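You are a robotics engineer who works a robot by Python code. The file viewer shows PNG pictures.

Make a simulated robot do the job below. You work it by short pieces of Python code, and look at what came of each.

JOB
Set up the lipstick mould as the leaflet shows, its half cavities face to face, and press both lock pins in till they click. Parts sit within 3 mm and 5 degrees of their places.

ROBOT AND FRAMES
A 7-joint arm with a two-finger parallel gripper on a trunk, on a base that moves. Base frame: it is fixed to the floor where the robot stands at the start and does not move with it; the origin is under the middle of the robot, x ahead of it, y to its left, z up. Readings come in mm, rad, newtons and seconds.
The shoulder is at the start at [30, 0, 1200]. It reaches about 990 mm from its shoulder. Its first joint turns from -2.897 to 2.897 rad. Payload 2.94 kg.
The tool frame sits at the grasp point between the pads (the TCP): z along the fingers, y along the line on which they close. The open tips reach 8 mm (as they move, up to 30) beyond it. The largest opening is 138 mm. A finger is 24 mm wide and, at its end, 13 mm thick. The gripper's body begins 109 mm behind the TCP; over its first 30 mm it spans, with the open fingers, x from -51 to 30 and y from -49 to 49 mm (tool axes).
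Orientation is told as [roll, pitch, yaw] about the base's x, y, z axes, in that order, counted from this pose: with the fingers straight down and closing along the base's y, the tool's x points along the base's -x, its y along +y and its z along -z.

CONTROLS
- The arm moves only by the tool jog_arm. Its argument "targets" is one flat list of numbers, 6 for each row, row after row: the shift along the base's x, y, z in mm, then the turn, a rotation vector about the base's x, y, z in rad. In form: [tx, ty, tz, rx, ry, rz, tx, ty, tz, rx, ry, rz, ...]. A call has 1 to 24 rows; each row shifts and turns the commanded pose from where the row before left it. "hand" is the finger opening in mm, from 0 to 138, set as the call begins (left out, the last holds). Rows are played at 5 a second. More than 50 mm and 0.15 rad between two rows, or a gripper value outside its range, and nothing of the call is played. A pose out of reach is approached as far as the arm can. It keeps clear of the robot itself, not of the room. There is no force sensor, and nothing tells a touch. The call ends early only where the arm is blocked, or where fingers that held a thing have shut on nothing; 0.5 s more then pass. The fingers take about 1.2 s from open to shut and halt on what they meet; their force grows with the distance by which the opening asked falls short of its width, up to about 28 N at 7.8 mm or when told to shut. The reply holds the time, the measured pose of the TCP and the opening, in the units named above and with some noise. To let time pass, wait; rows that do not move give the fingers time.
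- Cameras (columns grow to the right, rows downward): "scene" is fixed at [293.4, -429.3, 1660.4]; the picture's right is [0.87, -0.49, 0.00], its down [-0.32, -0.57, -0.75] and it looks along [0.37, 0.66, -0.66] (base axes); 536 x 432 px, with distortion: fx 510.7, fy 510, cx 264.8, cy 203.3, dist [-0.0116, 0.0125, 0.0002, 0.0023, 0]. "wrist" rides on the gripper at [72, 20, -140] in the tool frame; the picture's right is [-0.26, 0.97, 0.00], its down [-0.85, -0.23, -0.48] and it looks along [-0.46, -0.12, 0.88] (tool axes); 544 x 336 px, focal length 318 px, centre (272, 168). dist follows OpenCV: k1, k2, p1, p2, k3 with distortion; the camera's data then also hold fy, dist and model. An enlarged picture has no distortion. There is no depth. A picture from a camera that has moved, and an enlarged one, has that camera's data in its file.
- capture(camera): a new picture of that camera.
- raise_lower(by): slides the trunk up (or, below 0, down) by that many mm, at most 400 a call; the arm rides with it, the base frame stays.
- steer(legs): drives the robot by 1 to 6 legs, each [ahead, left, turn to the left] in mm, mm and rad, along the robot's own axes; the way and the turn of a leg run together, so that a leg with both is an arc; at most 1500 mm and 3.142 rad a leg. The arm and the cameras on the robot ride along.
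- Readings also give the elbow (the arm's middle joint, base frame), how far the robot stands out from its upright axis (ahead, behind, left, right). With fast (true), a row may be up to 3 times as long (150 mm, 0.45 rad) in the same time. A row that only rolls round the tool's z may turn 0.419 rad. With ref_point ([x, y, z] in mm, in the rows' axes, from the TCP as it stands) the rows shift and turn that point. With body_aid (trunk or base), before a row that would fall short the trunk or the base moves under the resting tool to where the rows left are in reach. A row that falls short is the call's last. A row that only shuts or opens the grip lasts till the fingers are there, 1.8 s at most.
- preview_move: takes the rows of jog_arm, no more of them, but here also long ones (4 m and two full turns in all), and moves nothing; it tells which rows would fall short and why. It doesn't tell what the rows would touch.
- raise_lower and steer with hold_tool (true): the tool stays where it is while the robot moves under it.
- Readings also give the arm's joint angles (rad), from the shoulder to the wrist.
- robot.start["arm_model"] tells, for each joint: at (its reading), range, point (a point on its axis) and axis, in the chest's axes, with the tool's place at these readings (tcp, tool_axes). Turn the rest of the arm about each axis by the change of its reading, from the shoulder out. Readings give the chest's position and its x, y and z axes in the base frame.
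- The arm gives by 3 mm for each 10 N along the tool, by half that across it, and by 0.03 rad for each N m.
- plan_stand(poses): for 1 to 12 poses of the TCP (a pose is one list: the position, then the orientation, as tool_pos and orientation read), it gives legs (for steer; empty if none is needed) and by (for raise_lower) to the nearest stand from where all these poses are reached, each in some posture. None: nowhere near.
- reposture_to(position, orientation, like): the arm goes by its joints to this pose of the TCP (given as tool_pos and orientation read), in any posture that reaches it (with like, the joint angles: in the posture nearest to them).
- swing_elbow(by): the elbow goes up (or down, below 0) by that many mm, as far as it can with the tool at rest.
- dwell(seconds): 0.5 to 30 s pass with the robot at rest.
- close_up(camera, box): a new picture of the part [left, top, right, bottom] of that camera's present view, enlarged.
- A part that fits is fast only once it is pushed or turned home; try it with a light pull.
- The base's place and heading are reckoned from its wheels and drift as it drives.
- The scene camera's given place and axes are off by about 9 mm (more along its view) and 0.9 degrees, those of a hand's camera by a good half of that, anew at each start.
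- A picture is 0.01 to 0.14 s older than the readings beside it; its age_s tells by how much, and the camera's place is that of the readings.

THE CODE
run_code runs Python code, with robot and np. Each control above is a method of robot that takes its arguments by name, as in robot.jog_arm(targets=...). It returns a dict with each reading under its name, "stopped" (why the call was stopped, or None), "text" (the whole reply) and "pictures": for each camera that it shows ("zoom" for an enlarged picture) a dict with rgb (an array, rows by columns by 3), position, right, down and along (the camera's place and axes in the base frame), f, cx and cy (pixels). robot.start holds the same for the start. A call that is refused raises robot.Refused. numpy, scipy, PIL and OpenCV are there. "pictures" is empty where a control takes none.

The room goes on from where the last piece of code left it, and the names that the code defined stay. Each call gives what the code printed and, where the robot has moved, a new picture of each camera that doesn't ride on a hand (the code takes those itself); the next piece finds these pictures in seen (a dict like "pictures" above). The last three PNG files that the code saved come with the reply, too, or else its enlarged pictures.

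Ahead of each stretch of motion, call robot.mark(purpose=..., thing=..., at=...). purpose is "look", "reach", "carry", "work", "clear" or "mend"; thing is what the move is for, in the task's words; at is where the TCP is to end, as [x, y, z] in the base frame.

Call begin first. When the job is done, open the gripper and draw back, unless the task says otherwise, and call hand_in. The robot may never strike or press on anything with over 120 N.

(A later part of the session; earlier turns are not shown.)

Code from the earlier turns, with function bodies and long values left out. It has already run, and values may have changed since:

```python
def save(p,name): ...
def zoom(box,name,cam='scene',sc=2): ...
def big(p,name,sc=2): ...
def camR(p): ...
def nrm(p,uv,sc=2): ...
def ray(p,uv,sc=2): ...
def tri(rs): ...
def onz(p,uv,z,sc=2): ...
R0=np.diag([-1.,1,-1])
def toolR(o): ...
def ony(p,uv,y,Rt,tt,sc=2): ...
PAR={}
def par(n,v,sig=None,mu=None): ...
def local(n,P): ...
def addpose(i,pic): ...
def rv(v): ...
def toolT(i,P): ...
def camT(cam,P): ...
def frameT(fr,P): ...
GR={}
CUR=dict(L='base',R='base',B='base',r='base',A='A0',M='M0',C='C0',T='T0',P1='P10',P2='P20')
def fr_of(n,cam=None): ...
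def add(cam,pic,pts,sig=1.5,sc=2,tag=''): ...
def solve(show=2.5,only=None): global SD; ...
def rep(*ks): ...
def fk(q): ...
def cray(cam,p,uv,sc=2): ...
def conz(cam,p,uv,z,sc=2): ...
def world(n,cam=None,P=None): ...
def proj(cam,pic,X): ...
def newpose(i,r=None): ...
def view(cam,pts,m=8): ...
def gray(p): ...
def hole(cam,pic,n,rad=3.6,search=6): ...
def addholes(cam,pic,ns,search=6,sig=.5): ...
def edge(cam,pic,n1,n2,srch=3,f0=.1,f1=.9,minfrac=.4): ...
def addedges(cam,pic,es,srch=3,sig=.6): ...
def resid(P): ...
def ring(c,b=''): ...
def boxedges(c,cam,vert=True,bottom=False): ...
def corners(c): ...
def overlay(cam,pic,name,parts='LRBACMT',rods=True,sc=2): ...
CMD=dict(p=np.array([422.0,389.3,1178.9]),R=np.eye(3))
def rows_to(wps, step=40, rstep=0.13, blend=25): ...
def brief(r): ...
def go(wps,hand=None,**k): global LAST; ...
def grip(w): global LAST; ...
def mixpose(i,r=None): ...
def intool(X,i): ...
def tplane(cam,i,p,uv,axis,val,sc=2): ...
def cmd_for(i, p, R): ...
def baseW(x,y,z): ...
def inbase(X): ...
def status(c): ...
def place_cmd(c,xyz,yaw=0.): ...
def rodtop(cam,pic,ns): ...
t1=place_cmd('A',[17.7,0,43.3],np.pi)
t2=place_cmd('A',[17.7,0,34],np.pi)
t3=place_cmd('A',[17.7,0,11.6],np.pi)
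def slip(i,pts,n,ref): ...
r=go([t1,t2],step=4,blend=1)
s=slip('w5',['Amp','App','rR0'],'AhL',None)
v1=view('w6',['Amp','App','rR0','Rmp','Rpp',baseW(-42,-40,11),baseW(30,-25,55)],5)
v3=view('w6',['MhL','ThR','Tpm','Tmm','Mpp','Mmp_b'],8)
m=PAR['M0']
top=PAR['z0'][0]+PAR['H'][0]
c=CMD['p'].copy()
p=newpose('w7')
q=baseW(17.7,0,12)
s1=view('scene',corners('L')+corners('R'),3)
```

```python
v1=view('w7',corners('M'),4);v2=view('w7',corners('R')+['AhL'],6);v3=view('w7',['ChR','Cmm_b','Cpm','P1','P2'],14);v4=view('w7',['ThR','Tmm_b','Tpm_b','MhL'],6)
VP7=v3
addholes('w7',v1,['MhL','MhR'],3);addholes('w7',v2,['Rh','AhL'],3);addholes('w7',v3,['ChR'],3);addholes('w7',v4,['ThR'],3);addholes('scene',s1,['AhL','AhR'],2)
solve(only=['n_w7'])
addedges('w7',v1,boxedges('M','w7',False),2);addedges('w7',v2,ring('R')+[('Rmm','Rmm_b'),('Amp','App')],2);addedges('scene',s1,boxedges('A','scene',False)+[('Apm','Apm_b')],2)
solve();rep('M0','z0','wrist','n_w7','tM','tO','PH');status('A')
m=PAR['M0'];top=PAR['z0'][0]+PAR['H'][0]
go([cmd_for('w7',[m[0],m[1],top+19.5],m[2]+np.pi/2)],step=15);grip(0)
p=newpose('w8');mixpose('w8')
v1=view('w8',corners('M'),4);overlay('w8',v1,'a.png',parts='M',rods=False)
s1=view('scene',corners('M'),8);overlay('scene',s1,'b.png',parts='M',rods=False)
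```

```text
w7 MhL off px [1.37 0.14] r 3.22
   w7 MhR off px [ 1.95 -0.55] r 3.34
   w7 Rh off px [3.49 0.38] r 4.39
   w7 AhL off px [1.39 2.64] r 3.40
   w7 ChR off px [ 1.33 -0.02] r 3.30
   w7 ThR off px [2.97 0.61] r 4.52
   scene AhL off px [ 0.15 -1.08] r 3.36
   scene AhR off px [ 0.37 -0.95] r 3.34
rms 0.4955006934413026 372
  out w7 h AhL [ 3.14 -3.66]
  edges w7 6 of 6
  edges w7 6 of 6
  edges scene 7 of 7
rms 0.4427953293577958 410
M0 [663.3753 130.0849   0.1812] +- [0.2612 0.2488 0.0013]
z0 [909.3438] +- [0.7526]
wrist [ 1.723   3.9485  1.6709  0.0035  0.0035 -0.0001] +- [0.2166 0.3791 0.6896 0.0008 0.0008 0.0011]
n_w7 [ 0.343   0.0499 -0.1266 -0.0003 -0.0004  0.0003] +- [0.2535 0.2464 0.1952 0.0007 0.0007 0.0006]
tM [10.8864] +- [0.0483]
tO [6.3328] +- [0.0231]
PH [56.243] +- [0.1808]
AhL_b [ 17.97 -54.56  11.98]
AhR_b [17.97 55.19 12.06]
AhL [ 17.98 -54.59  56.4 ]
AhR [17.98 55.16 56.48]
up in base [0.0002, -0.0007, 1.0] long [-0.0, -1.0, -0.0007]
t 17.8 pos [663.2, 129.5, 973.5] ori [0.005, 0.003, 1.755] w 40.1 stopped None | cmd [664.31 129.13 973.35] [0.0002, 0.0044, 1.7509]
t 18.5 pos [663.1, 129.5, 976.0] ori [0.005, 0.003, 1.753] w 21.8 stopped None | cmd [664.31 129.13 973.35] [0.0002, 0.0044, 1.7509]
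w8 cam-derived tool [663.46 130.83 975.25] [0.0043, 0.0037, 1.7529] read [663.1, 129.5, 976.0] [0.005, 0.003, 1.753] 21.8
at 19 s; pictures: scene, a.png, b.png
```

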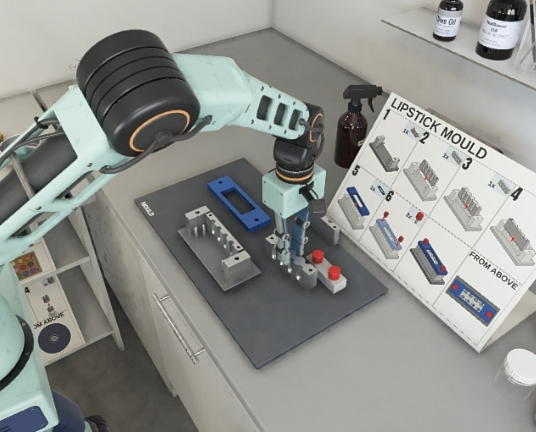

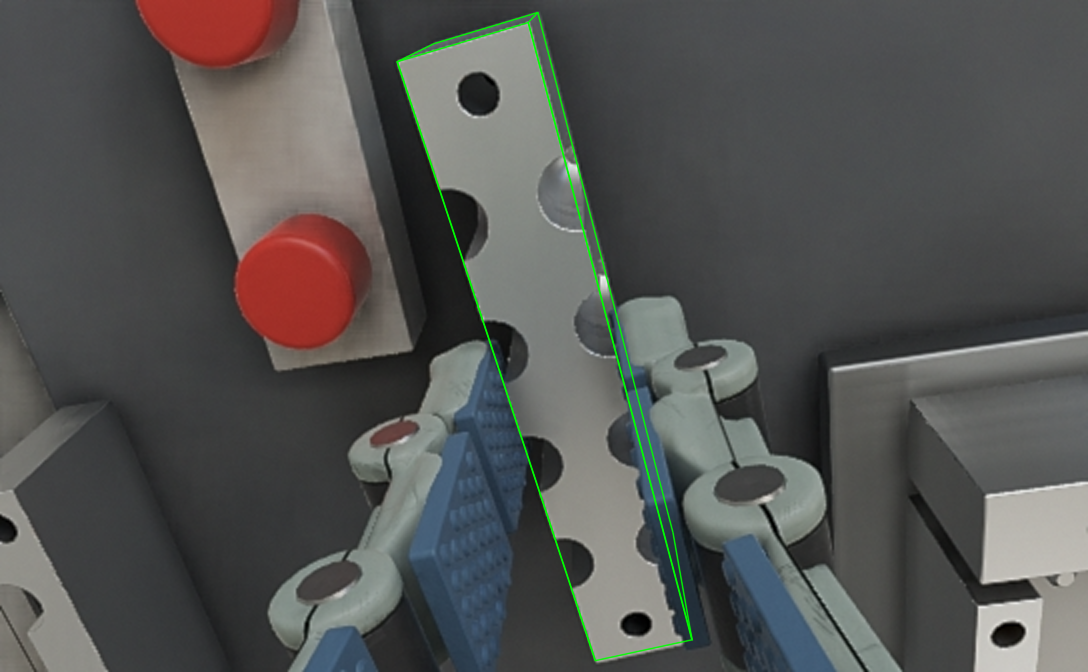

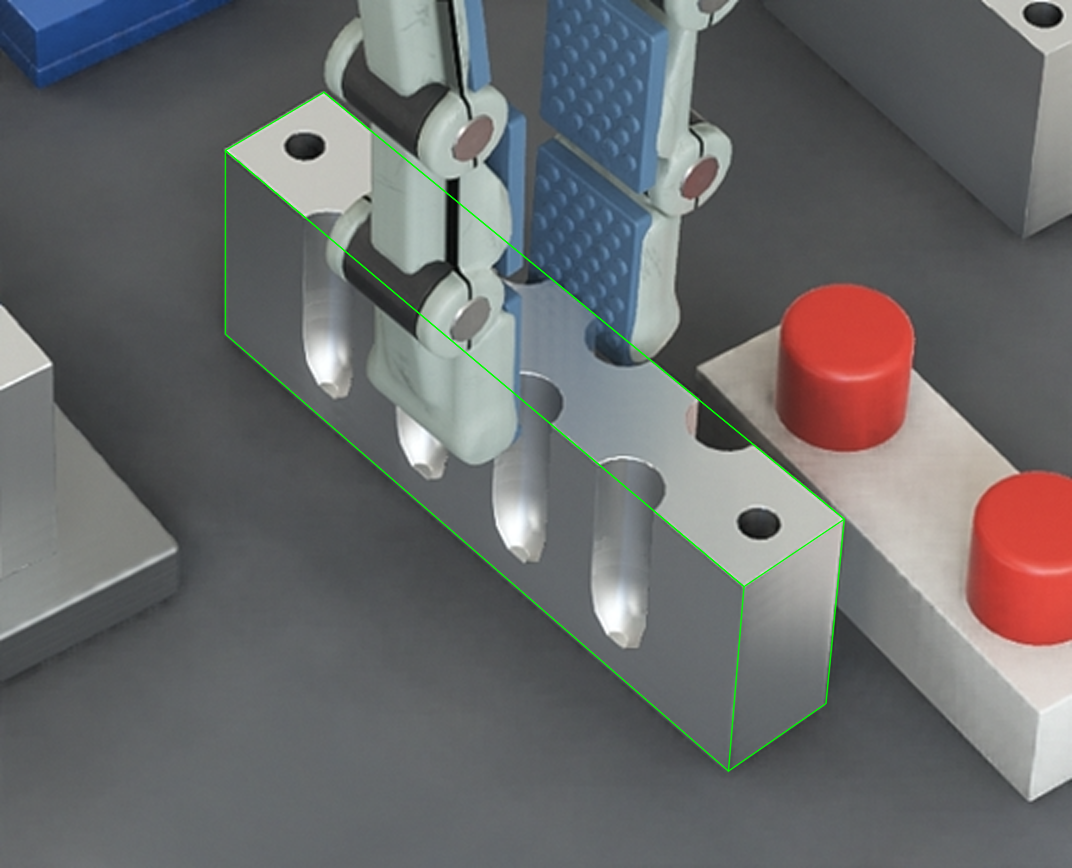

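```python
print('tip',tplane('scene','w8',s1,(516,444),1,10.9), 'top in tool',intool(world('MhR'),'w8'))
by=PAR['base'][2];q=baseW(-1.5,0,0);c=CMD['p'].copy()
robot.mark(purpose='carry',thing='middle mould plate',at=[q[0],q[1],998])
go([([c[0],c[1],1054],CMD['R']),([q[0],q[1],1054],by+np.pi/2),([q[0],q[1],1038],by+np.pi/2)],step=28,blend=22)
p=newpose('w9');mixpose('w9')
GR['gM']=np.array([[0,-1,0],[-1,0,0],[0,0,-1.]]);par('gM',[0,0,66.5,0,0,0],[5,5,5,.05,.05,.05]);CUR['M']=('gM','w9')
v1=view('w9',['Mmm','Mpm','rR0','Rmp','Rpp',baseW(-42,-40,11),baseW(30,-25,100)],5)
v2=view('w9',['Mmp','Mpp','Bpp','ThL','ThR'],8)
s1=view('scene',corners('M'),4)
addholes('w9',v1,['MhR'],4);addholes('w9',v2,['MhL','ThR'],4);addholes('scene',s1,['MhR','Lh'],4)
solve(only=['gM','n_w9']);rep('gM')
overlay('w9',v1,'a.png',parts='MARB');overlay('w9',v2,'b.png',parts='MALBT');overlay('scene',s1,'c.png',parts='MA')
```

```text
tip [10.63 10.9  32.72] top in tool [54.9  -0.13 22.04]
t 21.3 pos [555.5, 238.2, 1037.4] ori [0.002, 0.003, 1.644] w 21.8 stopped None | cmd [ 556.1   236.76 1038.  ] [0.0, 0.0, 1.6441]
w9 cam-derived tool [ 555.16  238.03 1036.66] [0.0033, 0.001, 1.6419] read [555.5, 238.2, 1037.4] [0.002, 0.003, 1.644] 21.8
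   w9 MhR off px [0.28 0.02] r 3.41
   w9 MhL off px [0.41 2.83] r 3.33
   w9 ThR off px [ 3.39 -0.12] r 4.50
   scene MhR off px [ 2.98 -3.11] r 3.37
  no Lh
rms 0.4409620132757667 414
gM [-0.0387  0.0905 65.348   0.0024 -0.0004 -0.001 ] +- [0.2126 2.0311 0.267  0.0039 0.0457 0.0015]
at 21 s; pictures: scene, a.png, b.png, c.png
```

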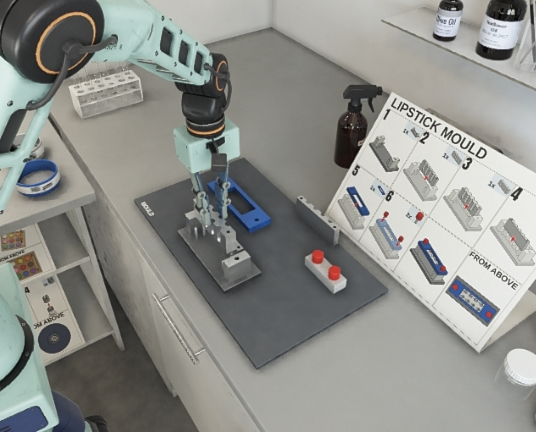

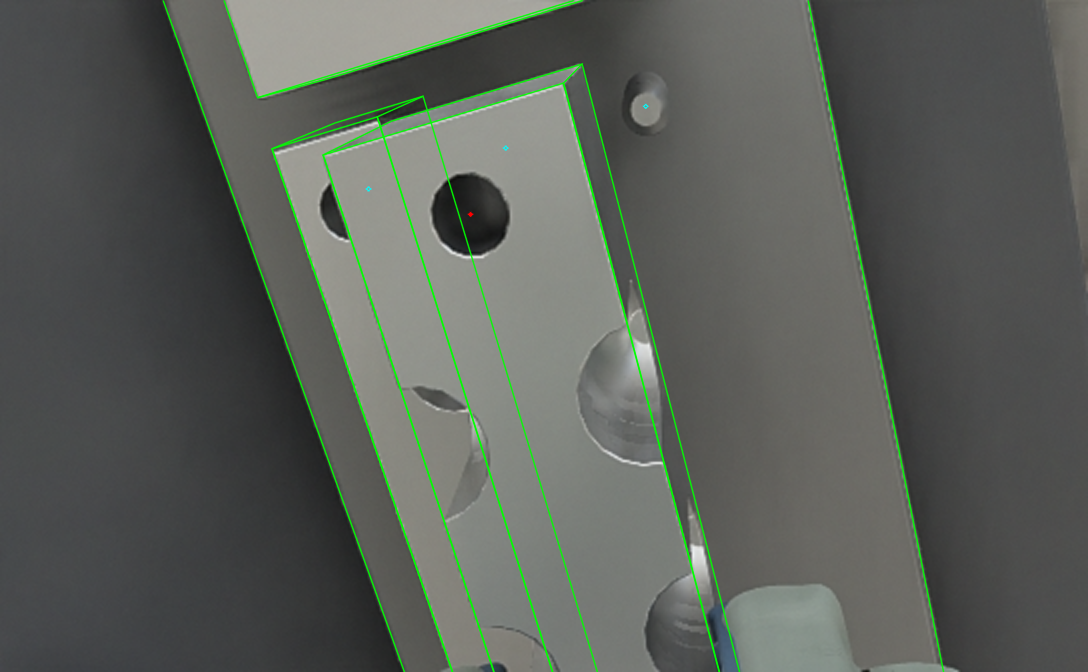

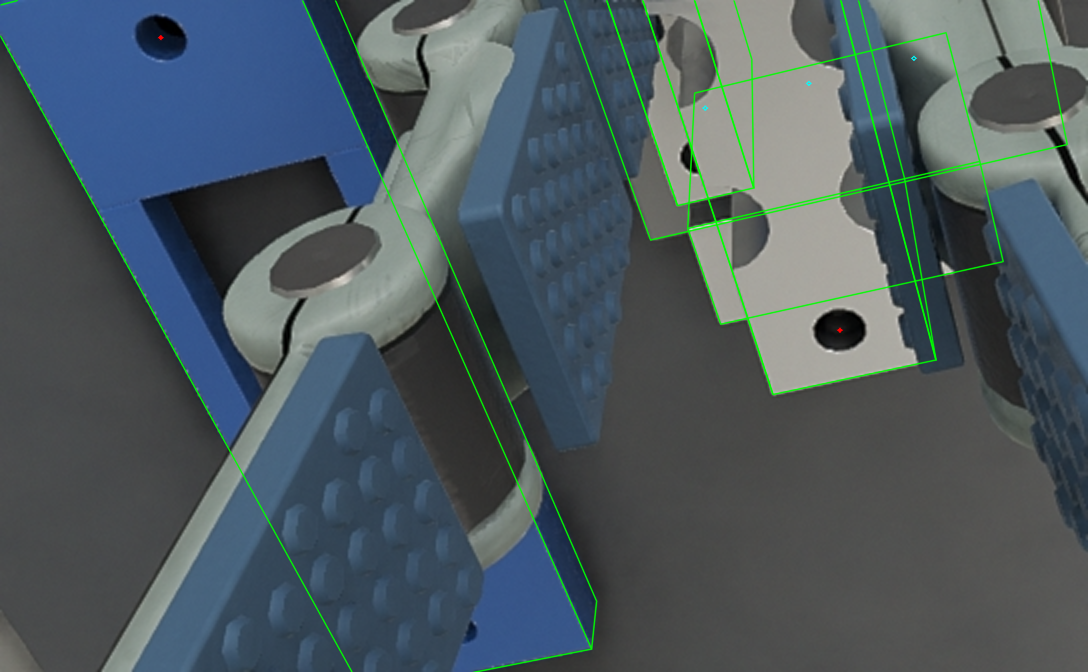

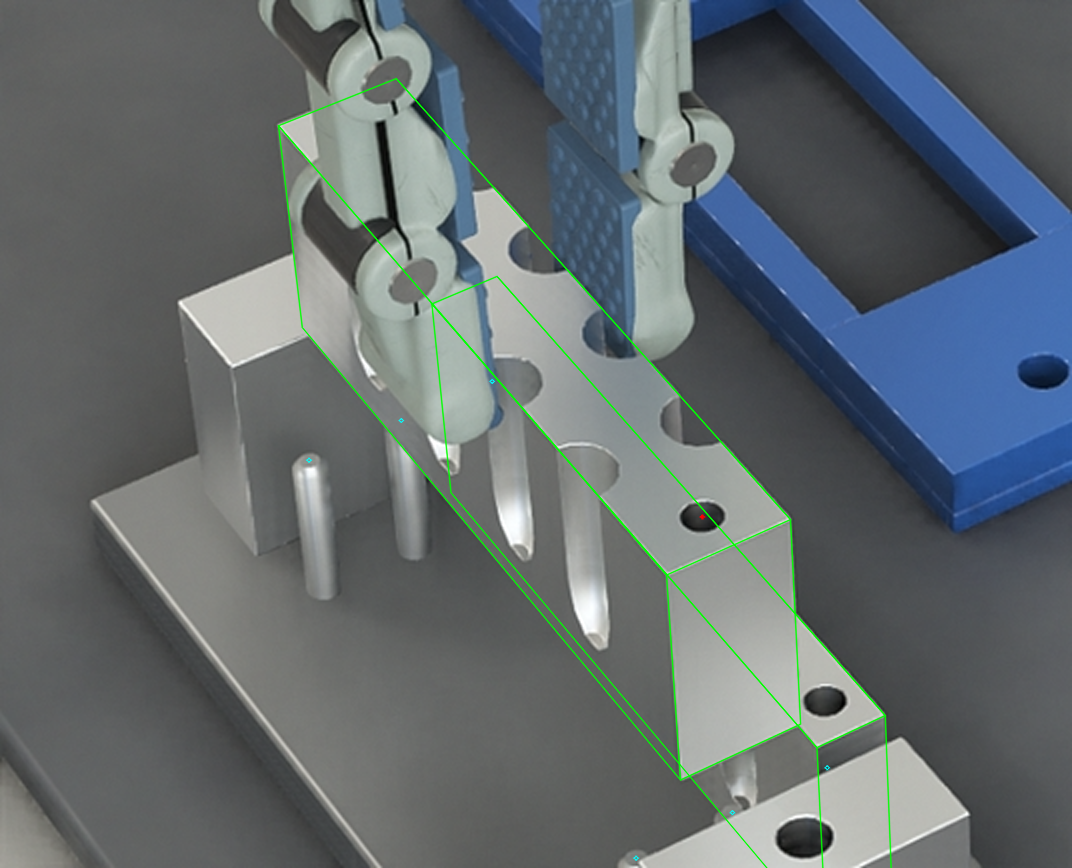

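```python
rodtop('w9',v1,['rR0'])
addedges('w9',v1,[('Mmm','Mpm'),('Mpm','Mpp',.01,.17),('Mmm','Mmp',.01,.17),('Mmm_b','Mpm_b',.05,.7),('Rmp','Rpp',.3,.97),('Rpp','Rpm',.03,.4)],3)
addedges('w9',v2,[('Mmp','Mpp',.2,.95),('Mpp','Mpm',.01,.17),('Lpp','Lpm')],2)
addedges('scene',s1,[('Mmm','Mpm'),('Mpm','Mpp',.01,.17),('Mmm','Mmp',.01,.17),('Mmm_b','Mmp_b',.02,.55),('Mmp_b','Mmm_b',.01,.2),('Mmm_b','Mpm_b'),('Mmm','Mmm_b'),('Mpm','Mpm_b'),('Mmp','Mmp_b'),('Mmp','Mpp',.03,.28)],2)
print('tip',tplane('scene','w9',s1,(498,429),1,10.9))
solve();rep('gM','n_w9');status('M')
assert abs(PAR['gM'][4])<.03
go([place_cmd('M',[-1.8,0,53]),place_cmd('M',[-0.2,0,45])],step=9,blend=3)
p=newpose('w10');mixpose('w10');CUR['M']=('gM','w10')
v1=view('w10',['Mmm','Mpm','rR0','Rmp','Rpp',baseW(-42,-40,11),baseW(30,-25,85)],5)
v2=view('w10',['Mmp','Mpp','Bpp','ThL','ThR'],8)
s1=view('scene',corners('M'),4)
addholes('w10',v1,['MhR'],3);addholes('w10',v2,['MhL','ThR'],3);addholes('scene',s1,['MhR'],3)
solve(only=['n_w10']);rodtop('w10',v1,['rR0'])
addedges('w10',v1,[('Rmp','Rpp',.3,.97),('Rpp','Rpm',.03,.4)],2);addedges('w10',v2,[('Lpp','Lpm')],2)
addedges('scene',s1,[('Mmm','Mpm'),('Mpm','Mpp',.01,.17),('Mmp_b','Mmm_b',.01,.2),('Mmm','Mmm_b',.1,.7),('Mpm','Mpm_b',.1,.7),('Mmp','Mmp_b'),('Mmp','Mpp',.03,.28)],2)
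solve();status('M')
overlay('w10',v1,'a.png',parts='MARB');overlay('scene',s1,'c.png',parts='M')
```

```text
rR0 [0.62 1.28] r 1.92
  edges w9 6 of 6
  edges w9 3 of 3
  edges scene 10 of 10
tip [ 8.99 10.9  32.87]
rms 0.4382274943367184 453
gM [ 0.0027  0.1352 65.2211  0.0036  0.0004 -0.0004] +- [0.2412 0.2192 0.7361 0.0015 0.0031 0.0014]
n_w9 [ 0.812  -0.3936  0.2624  0.0002 -0.0004  0.0004] +- [0.2343 0.2202 0.2202 0.0007 0.0007 0.0006]
MhL_b [-1.47 55.68 62.84]
MhR_b [ -1.59 -54.09  62.65]
MhL [ -1.35  55.61 107.29]
MhR [ -1.47 -54.16 107.11]
up in base [0.0027, -0.0017, 1.0] long [0.0011, 1.0, 0.0017]
t 22.6 pos [557.0, 236.8, 1020.1] ori [0.0, 0.003, 1.644] w 21.8 stopped None | cmd [ 557.3   236.16 1020.25] [-0.0027, 0.0017, 1.6452]
w10 cam-derived tool [ 557.24  237.29 1019.2 ] [0.0021, 0.0036, 1.6421] read [557.0, 236.8, 1020.1] [0.0, 0.003, 1.644] 21.8
   w10 MhR off px [-0.1   0.09] r 3.38
   w10 MhL off px [-0.13 -0.12] r 3.31
   w10 ThR off px [-0.62 -0.76] r 4.51
   scene MhR off px [ 0.13 -0.26] r 3.36
rms 0.43749751294927125 457
   rR0 [ 0.57 -0.27] r 1.91
  edges w10 2 of 2
  edges w10 1 of 1
  edges scene 7 of 7
rms 0.43541622523359363 478
MhL_b [-0.32 55.1  45.13]
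MhR_b [ -0.42 -54.67  45.14]
MhL [-0.27 55.11 89.59]
MhR [ -0.37 -54.67  89.61]
up in base [0.0011, 0.0002, 1.0] long [0.0009, 1.0, -0.0002]
at 23 s; pictures: scene, a.png, c.png
```

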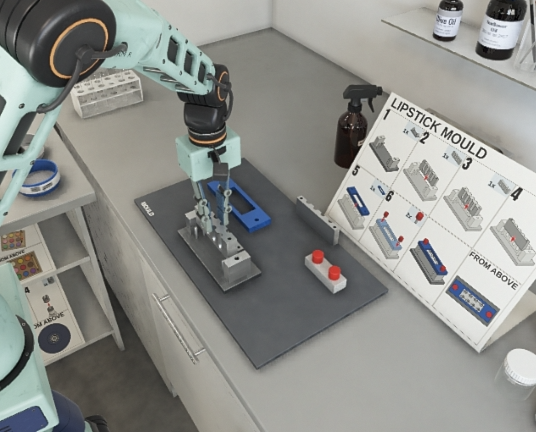

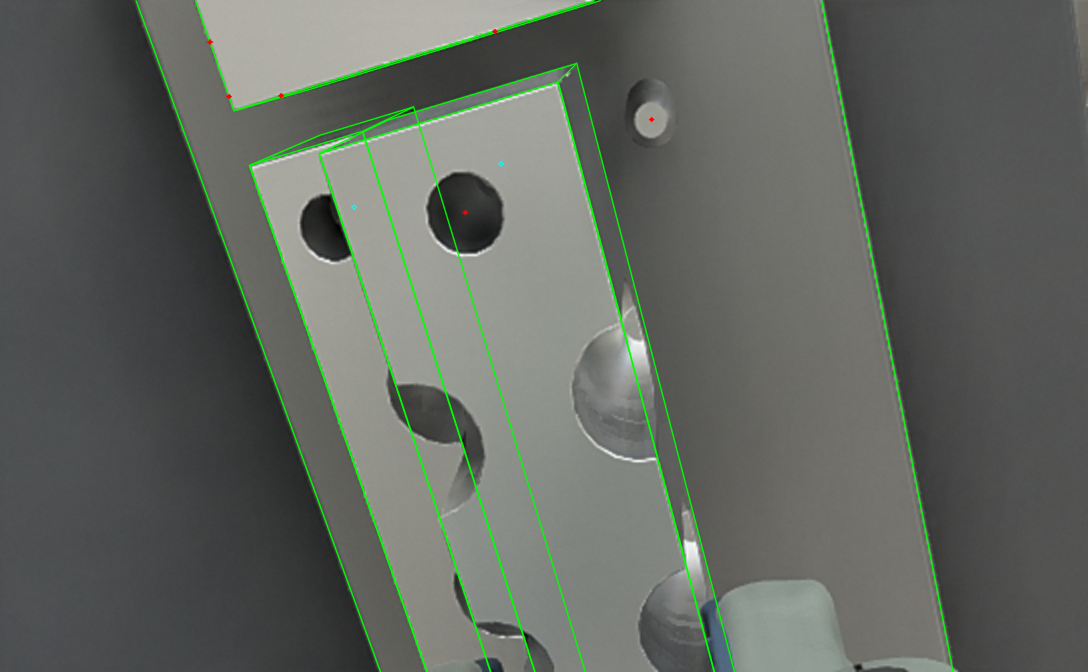

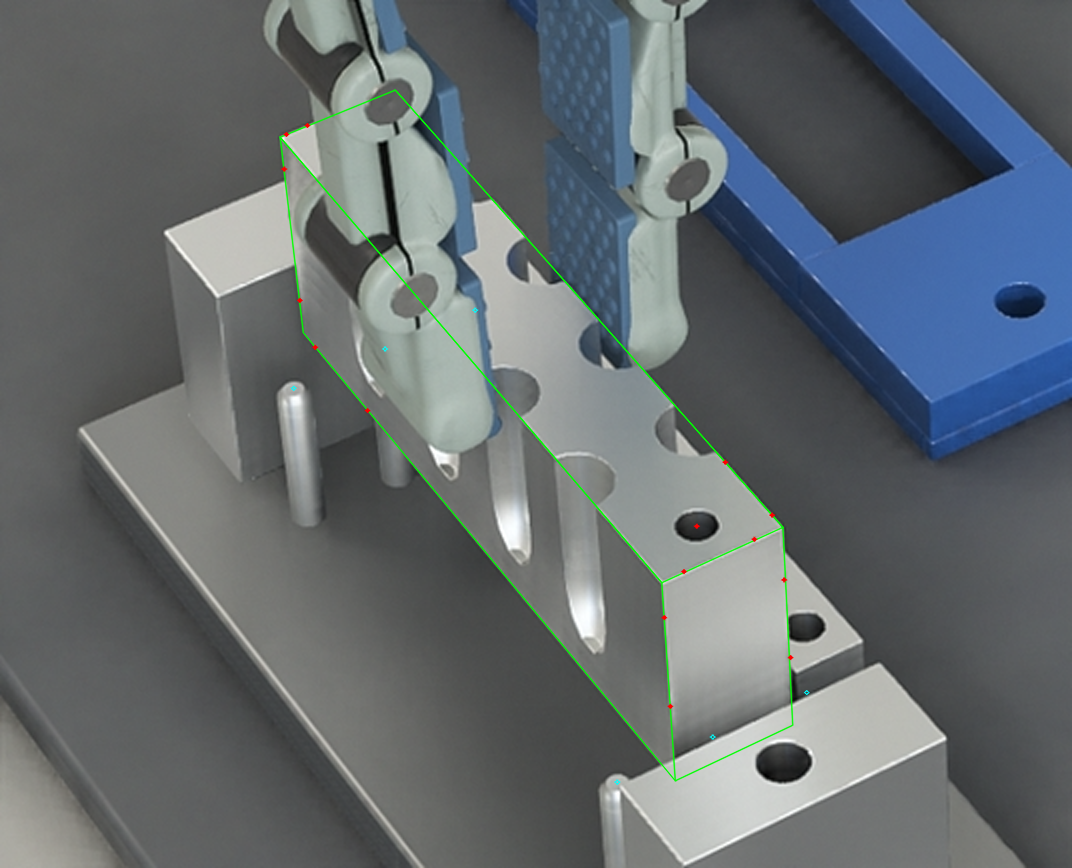

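```python
t1=place_cmd('M',[0,0,43.3]);t2=place_cmd('M',[0,0,35]);t3=place_cmd('M',[0,0,23.5])
r=go([t1,t2],step=4.5,blend=1)
s=slip('w10',['Mmm','Mpm','rR0'],'MhR',None)
if s<.9 and not r['stopped'] and abs(r['tool_pos'][2]-CMD['p'][2])<2.2:
    go([t3],step=7);slip('w10',['Mmm','Mpm','rR0'],'MhR',None)
p=newpose('w11');mixpose('w11');CUR['M']=('gM','w11')
s1=view('scene',corners('L')+corners('R'),3)
overlay('scene',s1,'c.png',parts='MLRB');big(view('w11',corners('M')+corners('A'),4),'a.png')
```

```text
t 23.8 pos [555.7, 235.2, 1010.9] ori [0.002, 0.003, 1.644] w 21.8 stopped None | cmd [ 557.61  235.96 1010.12] [-0.0038, 0.0015, 1.6461]
shift in grip mm [-0.01  0.05]
t 24.8 pos [556.2, 236.7, 999.1] ori [-0.003, 0.001, 1.643] w 21.8 stopped None | cmd [557.61 235.96 998.62] [-0.0038, 0.0015, 1.6461]
shift in grip mm [0.   0.03]
w11 cam-derived tool [556.68 236.52 998.4 ] [-0.0041, 0.0011, 1.6433] read [556.2, 236.7, 999.1] [-0.003, 0.001, 1.643] 21.8
at 25 s; pictures: scene, c.png, a.png
```

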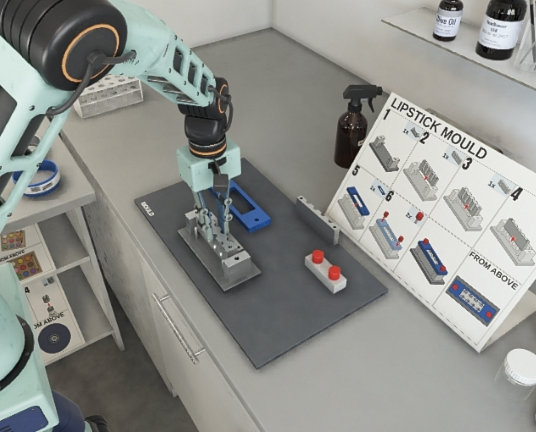

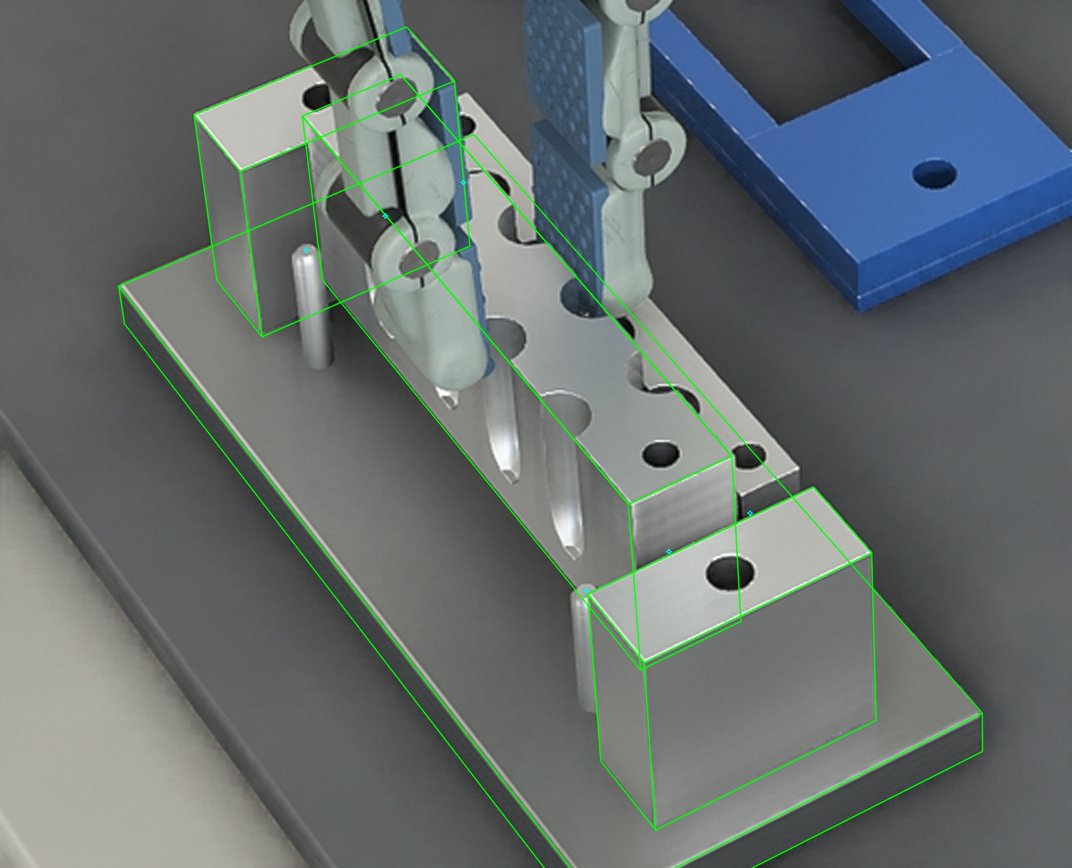

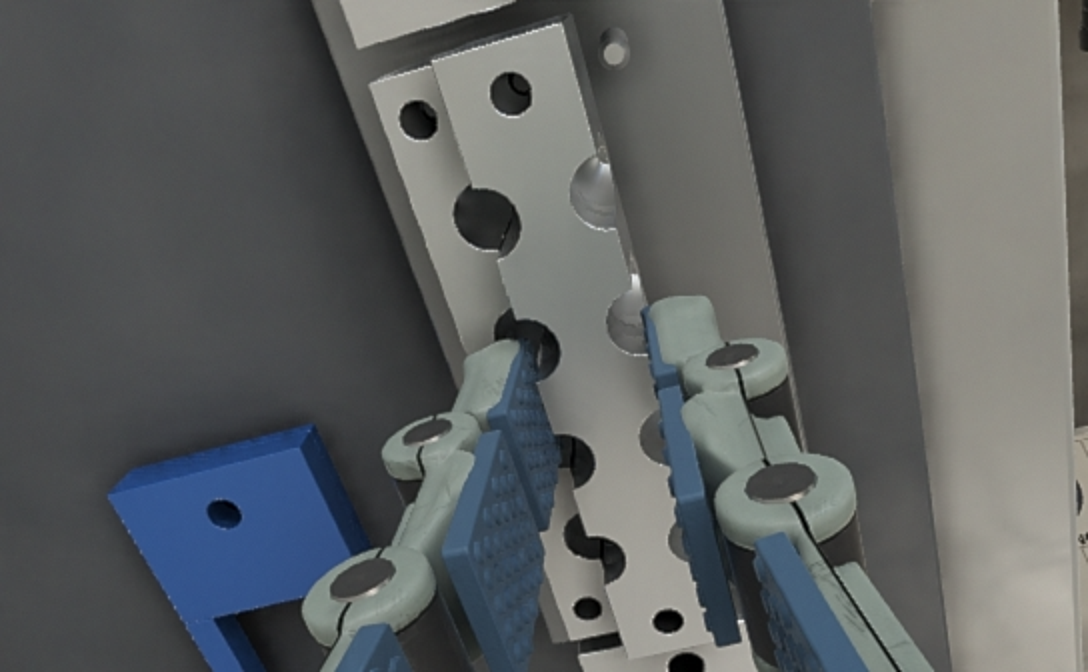

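```python
m=PAR['C0'];top=PAR['z0'][0]+PAR['H'][0];c=CMD['p'].copy()
robot.mark(purpose='clear',thing='middle mould plate',at=[c[0],c[1],1020])
grip(34)
q=baseW(0,0,12);par('M1',[*q,0,0,PAR['base'][2]],[1,1,1,.01,.01,.01]);CUR['M']='M1'
s1=view('scene',corners('L')+corners('R'),3);h=hole('scene',s1,'MhR',3.4,3);overlay('scene',s1,'b.png',parts='MLRB')
ok=h is not None and np.linalg.norm(h[0]-proj('scene',s1,world('MhR')))<3;print('seated',ok,h)
if ok:
    robot.mark(purpose='reach',thing='second outer mould plate',at=[m[0],m[1],top+20])
    go([([c[0],c[1],1024],CMD['R']),([m[0],m[1],1024],m[2]+np.pi/2),([m[0],m[1],top+42],m[2]+np.pi/2)],step=38,blend=20)
    p=newpose('w12');mixpose('w12')
    overlay('w12',p,'a.png',parts='CT');s1=view('scene',corners('L')+corners('R'),3);overlay('scene',s1,'b.png',parts='AMLRB')
```

```text
t 25.6 pos [556.5, 237.1, 999.0] ori [-0.005, 0.001, 1.643] w 33.6 stopped None | cmd [557.61 235.96 998.62] [-0.0038, 0.0015, 1.6461]
seated True (array([333.77, 248.71]), np.float64(3.362725509720361))
t 28.0 pos [774.4, 204.8, 996.9] ori [-0.001, 0.005, 1.663] w 33.6 stopped None | cmd [774.84 203.88 995.77] [0.0, 0.0, 1.6605]
w12 cam-derived tool [774.93 204.67 994.47] [-0.0028, 0.0053, 1.6615] read [774.4, 204.8, 996.9] [-0.001, 0.005, 1.663] 33.6
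at 28 s; pictures: scene, a.png, b.png
```

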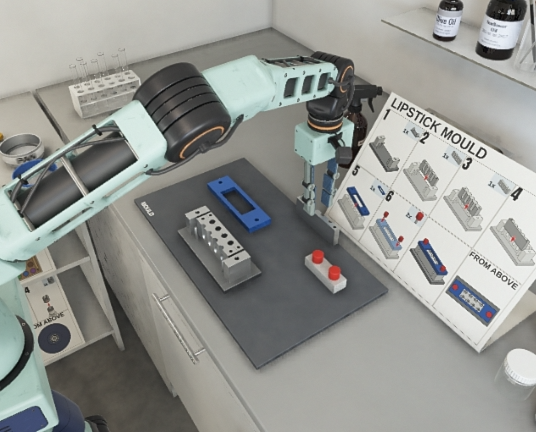

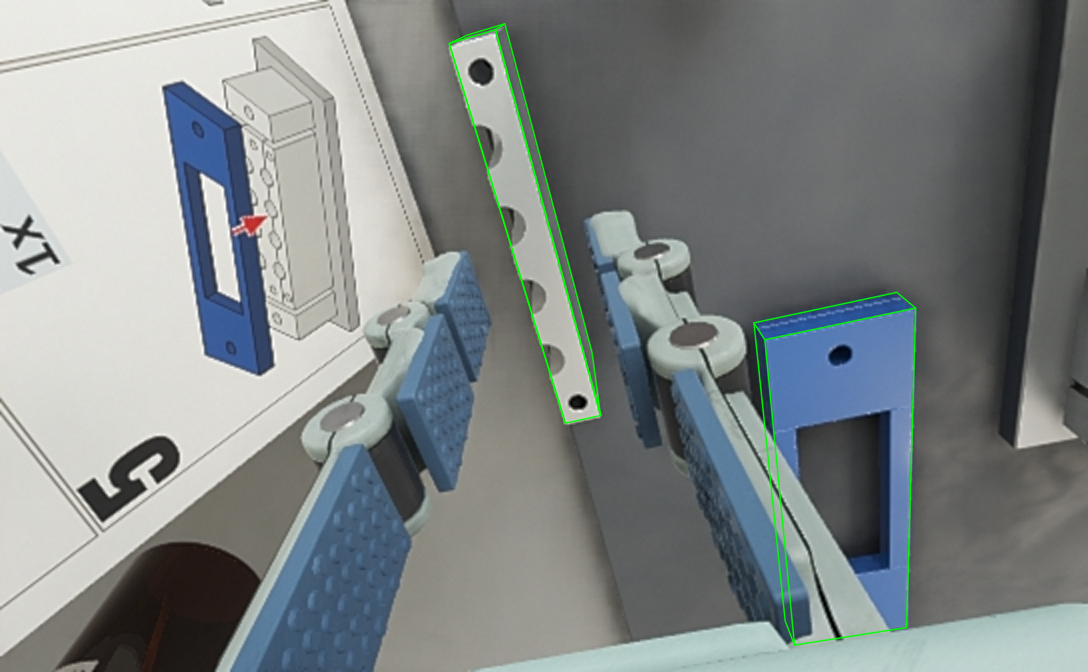

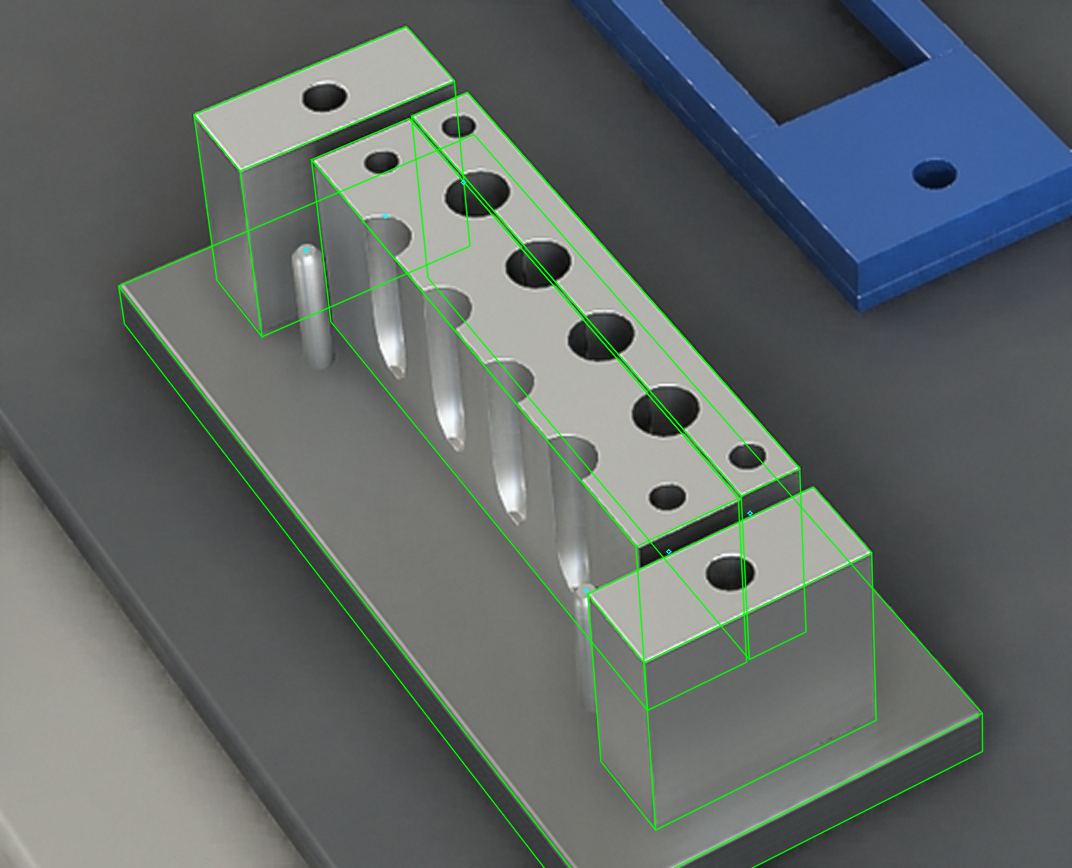

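```python
v1=view('w12',corners('C'),4);v4=view('w12',['ThR','Tmm_b','Tpm_b','Tmm'],14)
addholes('w12',v1,['ChL','ChR'],3);addholes('w12',v4,['ThR'],3);addholes('scene',s1,['MhL','MhR'],2)
solve(only=['n_w12','M1'])
addedges('w12',v1,boxedges('C','w12',False),2);addedges('w12',v4,[('Tmm','Tpm'),('Tmm_b','Tpm_b'),('Tmm','Tmp',.02,.3)],2)
solve();rep('C0','n_w12');status('M')
m=PAR['C0'];top=PAR['z0'][0]+PAR['H'][0]
go([cmd_for('w12',[m[0],m[1],top+20],m[2]+np.pi/2)],step=15);grip(0)
p=newpose('w13');mixpose('w13')
v1=view('w13',corners('C'),4);overlay('w13',v1,'a.png',parts='C',rods=False)
s1=view('scene',corners('C'),8);overlay('scene',s1,'b.png',parts='C',rods=False)
```

```text
w12 ChL off px [0.39 1.11] r 3.24
   w12 ChR off px [0.16 2.66] r 3.32
   w12 ThR off px [0.14 1.31] r 4.51
   scene MhL off px [1.01 0.4 ] r 3.33
   scene MhR off px [1.11 0.37] r 3.34
rms 0.4384487386335731 483
  edges w12 6 of 6
  edges w12 3 of 3
rms 0.4301217431414852 501
C0 [774.9175 204.1566   0.0904] +- [0.2904 0.3059 0.0013]
n_w12 [ 0.0027 -0.4461  0.1313  0.0002  0.0002 -0.0012] +- [0.2502 0.2561 0.2148 0.0008 0.0007 0.0008]
MhL_b [ 0.24 54.63 11.87]
MhR_b [  0.27 -55.16  11.86]
MhL [ 0.28 54.63 56.34]
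MhR [  0.31 -55.16  56.32]
up in base [0.0008, -0.0001, 1.0] long [-0.0003, 1.0, 0.0001]
t 29.0 pos [775.9, 202.6, 974.6] ori [0.008, -0.001, 1.661] w 33.6 stopped None | cmd [775.09 203.75 973.75] [0.0018, -0.0049, 1.6606]
t 29.7 pos [775.1, 204.5, 974.7] ori [0.001, -0.003, 1.663] w 12.8 stopped None | cmd [775.09 203.75 973.75] [0.0018, -0.0049, 1.6606]
w13 cam-derived tool [775.12 203.81 973.57] [0.0019, -0.0055, 1.6603] read [775.1, 204.5, 974.7] [0.001, -0.003, 1.663] 12.8
at 30 s; pictures: scene, a.png, b.png
```

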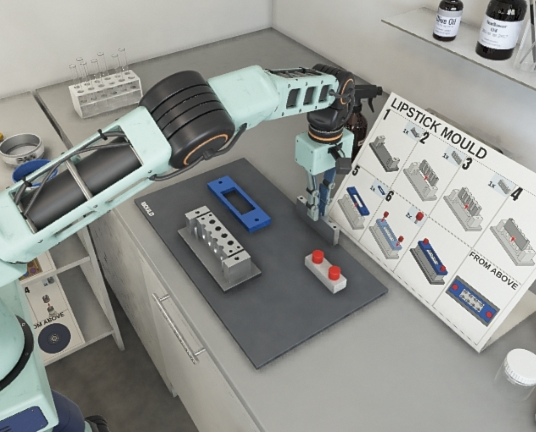

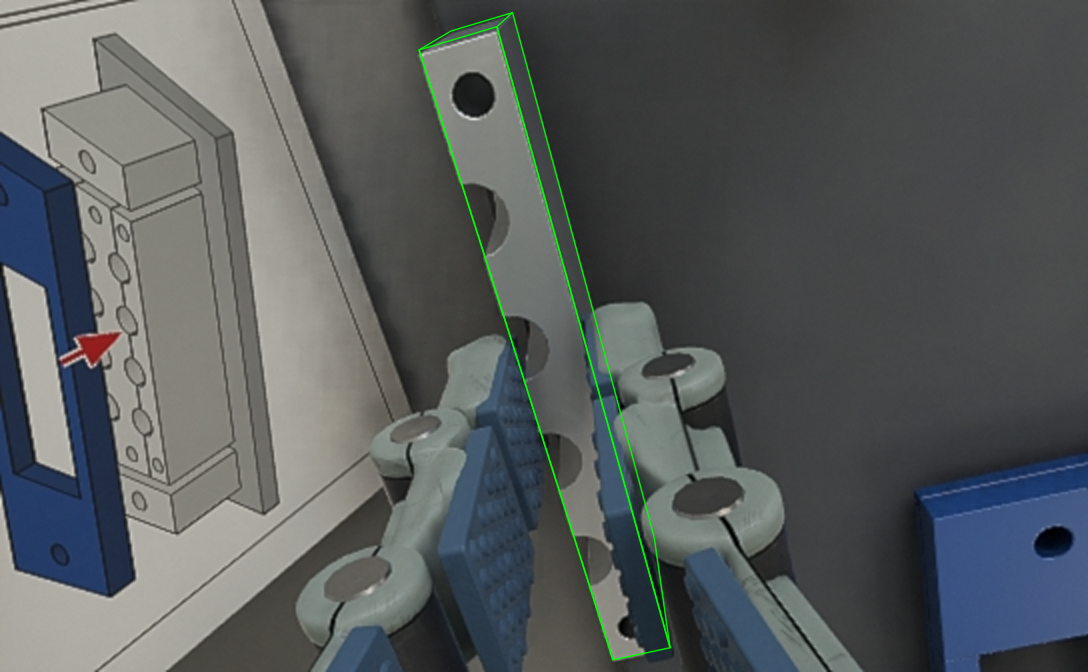

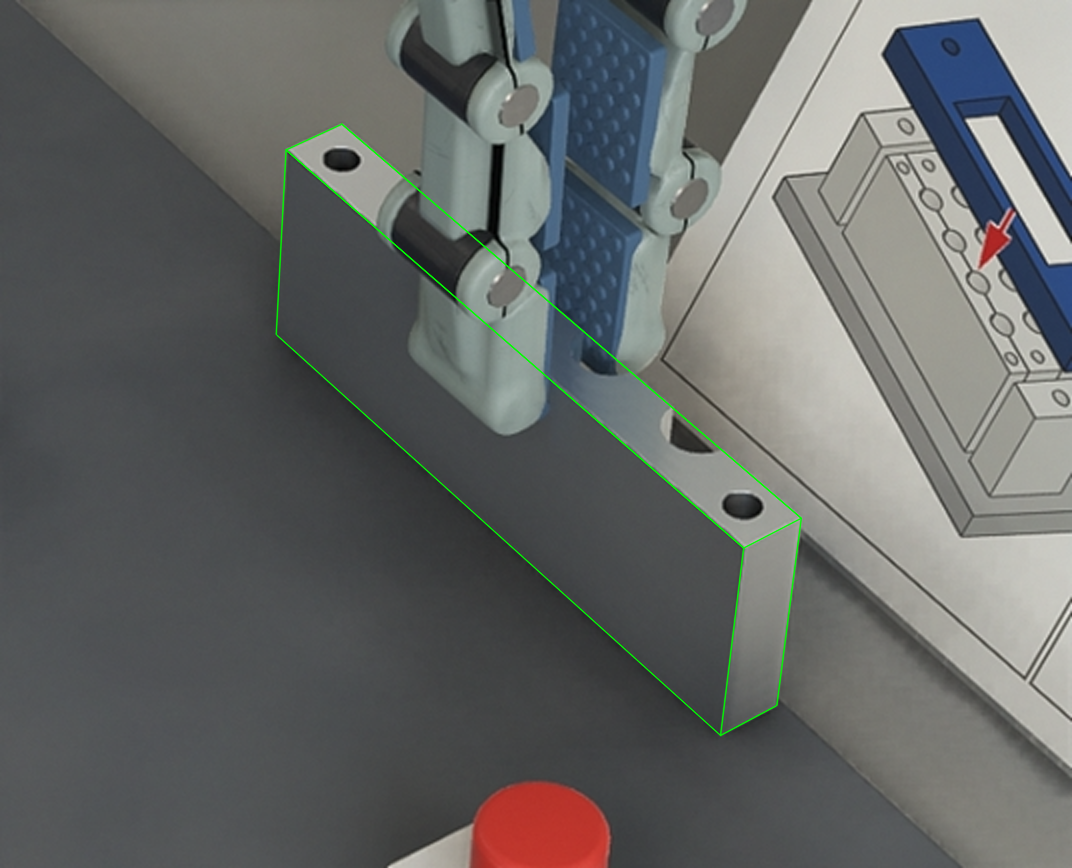

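```python
by=PAR['base'][2];q=baseW(-19.3,0,0);c=CMD['p'].copy()
robot.mark(purpose='carry',thing='second outer mould plate',at=[q[0],q[1],998])
go([([c[0],c[1],1052],CMD['R']),([q[0],q[1],1052],by+np.pi/2),([q[0],q[1],1037],by+np.pi/2)],step=32,blend=28)
p=newpose('w14');mixpose('w14')
GR['gC']=GR['gM'];par('gC',[0,0,64.8,0,0,0],[5,5,5,.05,.05,.05]);CUR['C']=('gC','w14')
v1=view('w14',['Cmm','Cpm','AhL','Rmp','Rpp',baseW(-42,-40,11),baseW(20,-25,100)],5)
v2=view('w14',['Cmp','Cpp','Bpp','Lpp','AhR','MhL'],14)
s1=view('scene',corners('C'),4)
addholes('w14',v1,['ChR','AhL'],3);addholes('w14',v2,['AhR'],3);addholes('scene',s1,['ChR'],4)
solve(only=['gC','n_w14']);rep('gC')
overlay('w14',v1,'a.png',parts='CMARB');overlay('w14',v2,'b.png',parts='CMALB');overlay('scene',s1,'c.png',parts='C')
```

```text
t 32.5 pos [537.2, 234.3, 1037.2] ori [-0.002, 0.0, 1.642] w 12.8 stopped None | cmd [ 538.14  235.5  1037.  ] [0.0, 0.0, 1.6445]
w14 cam-derived tool [ 536.3   234.17 1036.82] [-0.0022, -0.001, 1.6419] read [537.2, 234.3, 1037.2] [-0.002, 0.0, 1.642] 12.8
   w14 ChR off px [0.76 2.82] r 3.42
   w14 AhL off px [ 1.6  -1.03] r 3.37
  no AhR
   scene ChR off px [ 0.55 -1.99] r 3.36
rms 0.4290745237784547 504
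gC [-0.3609 -0.0095 64.769  -0.0018  0.      0.0001] +- [1.825  2.8857 2.268  0.0409 0.0466 0.0447]
at 33 s; pictures: scene, a.png, b.png, c.png
```

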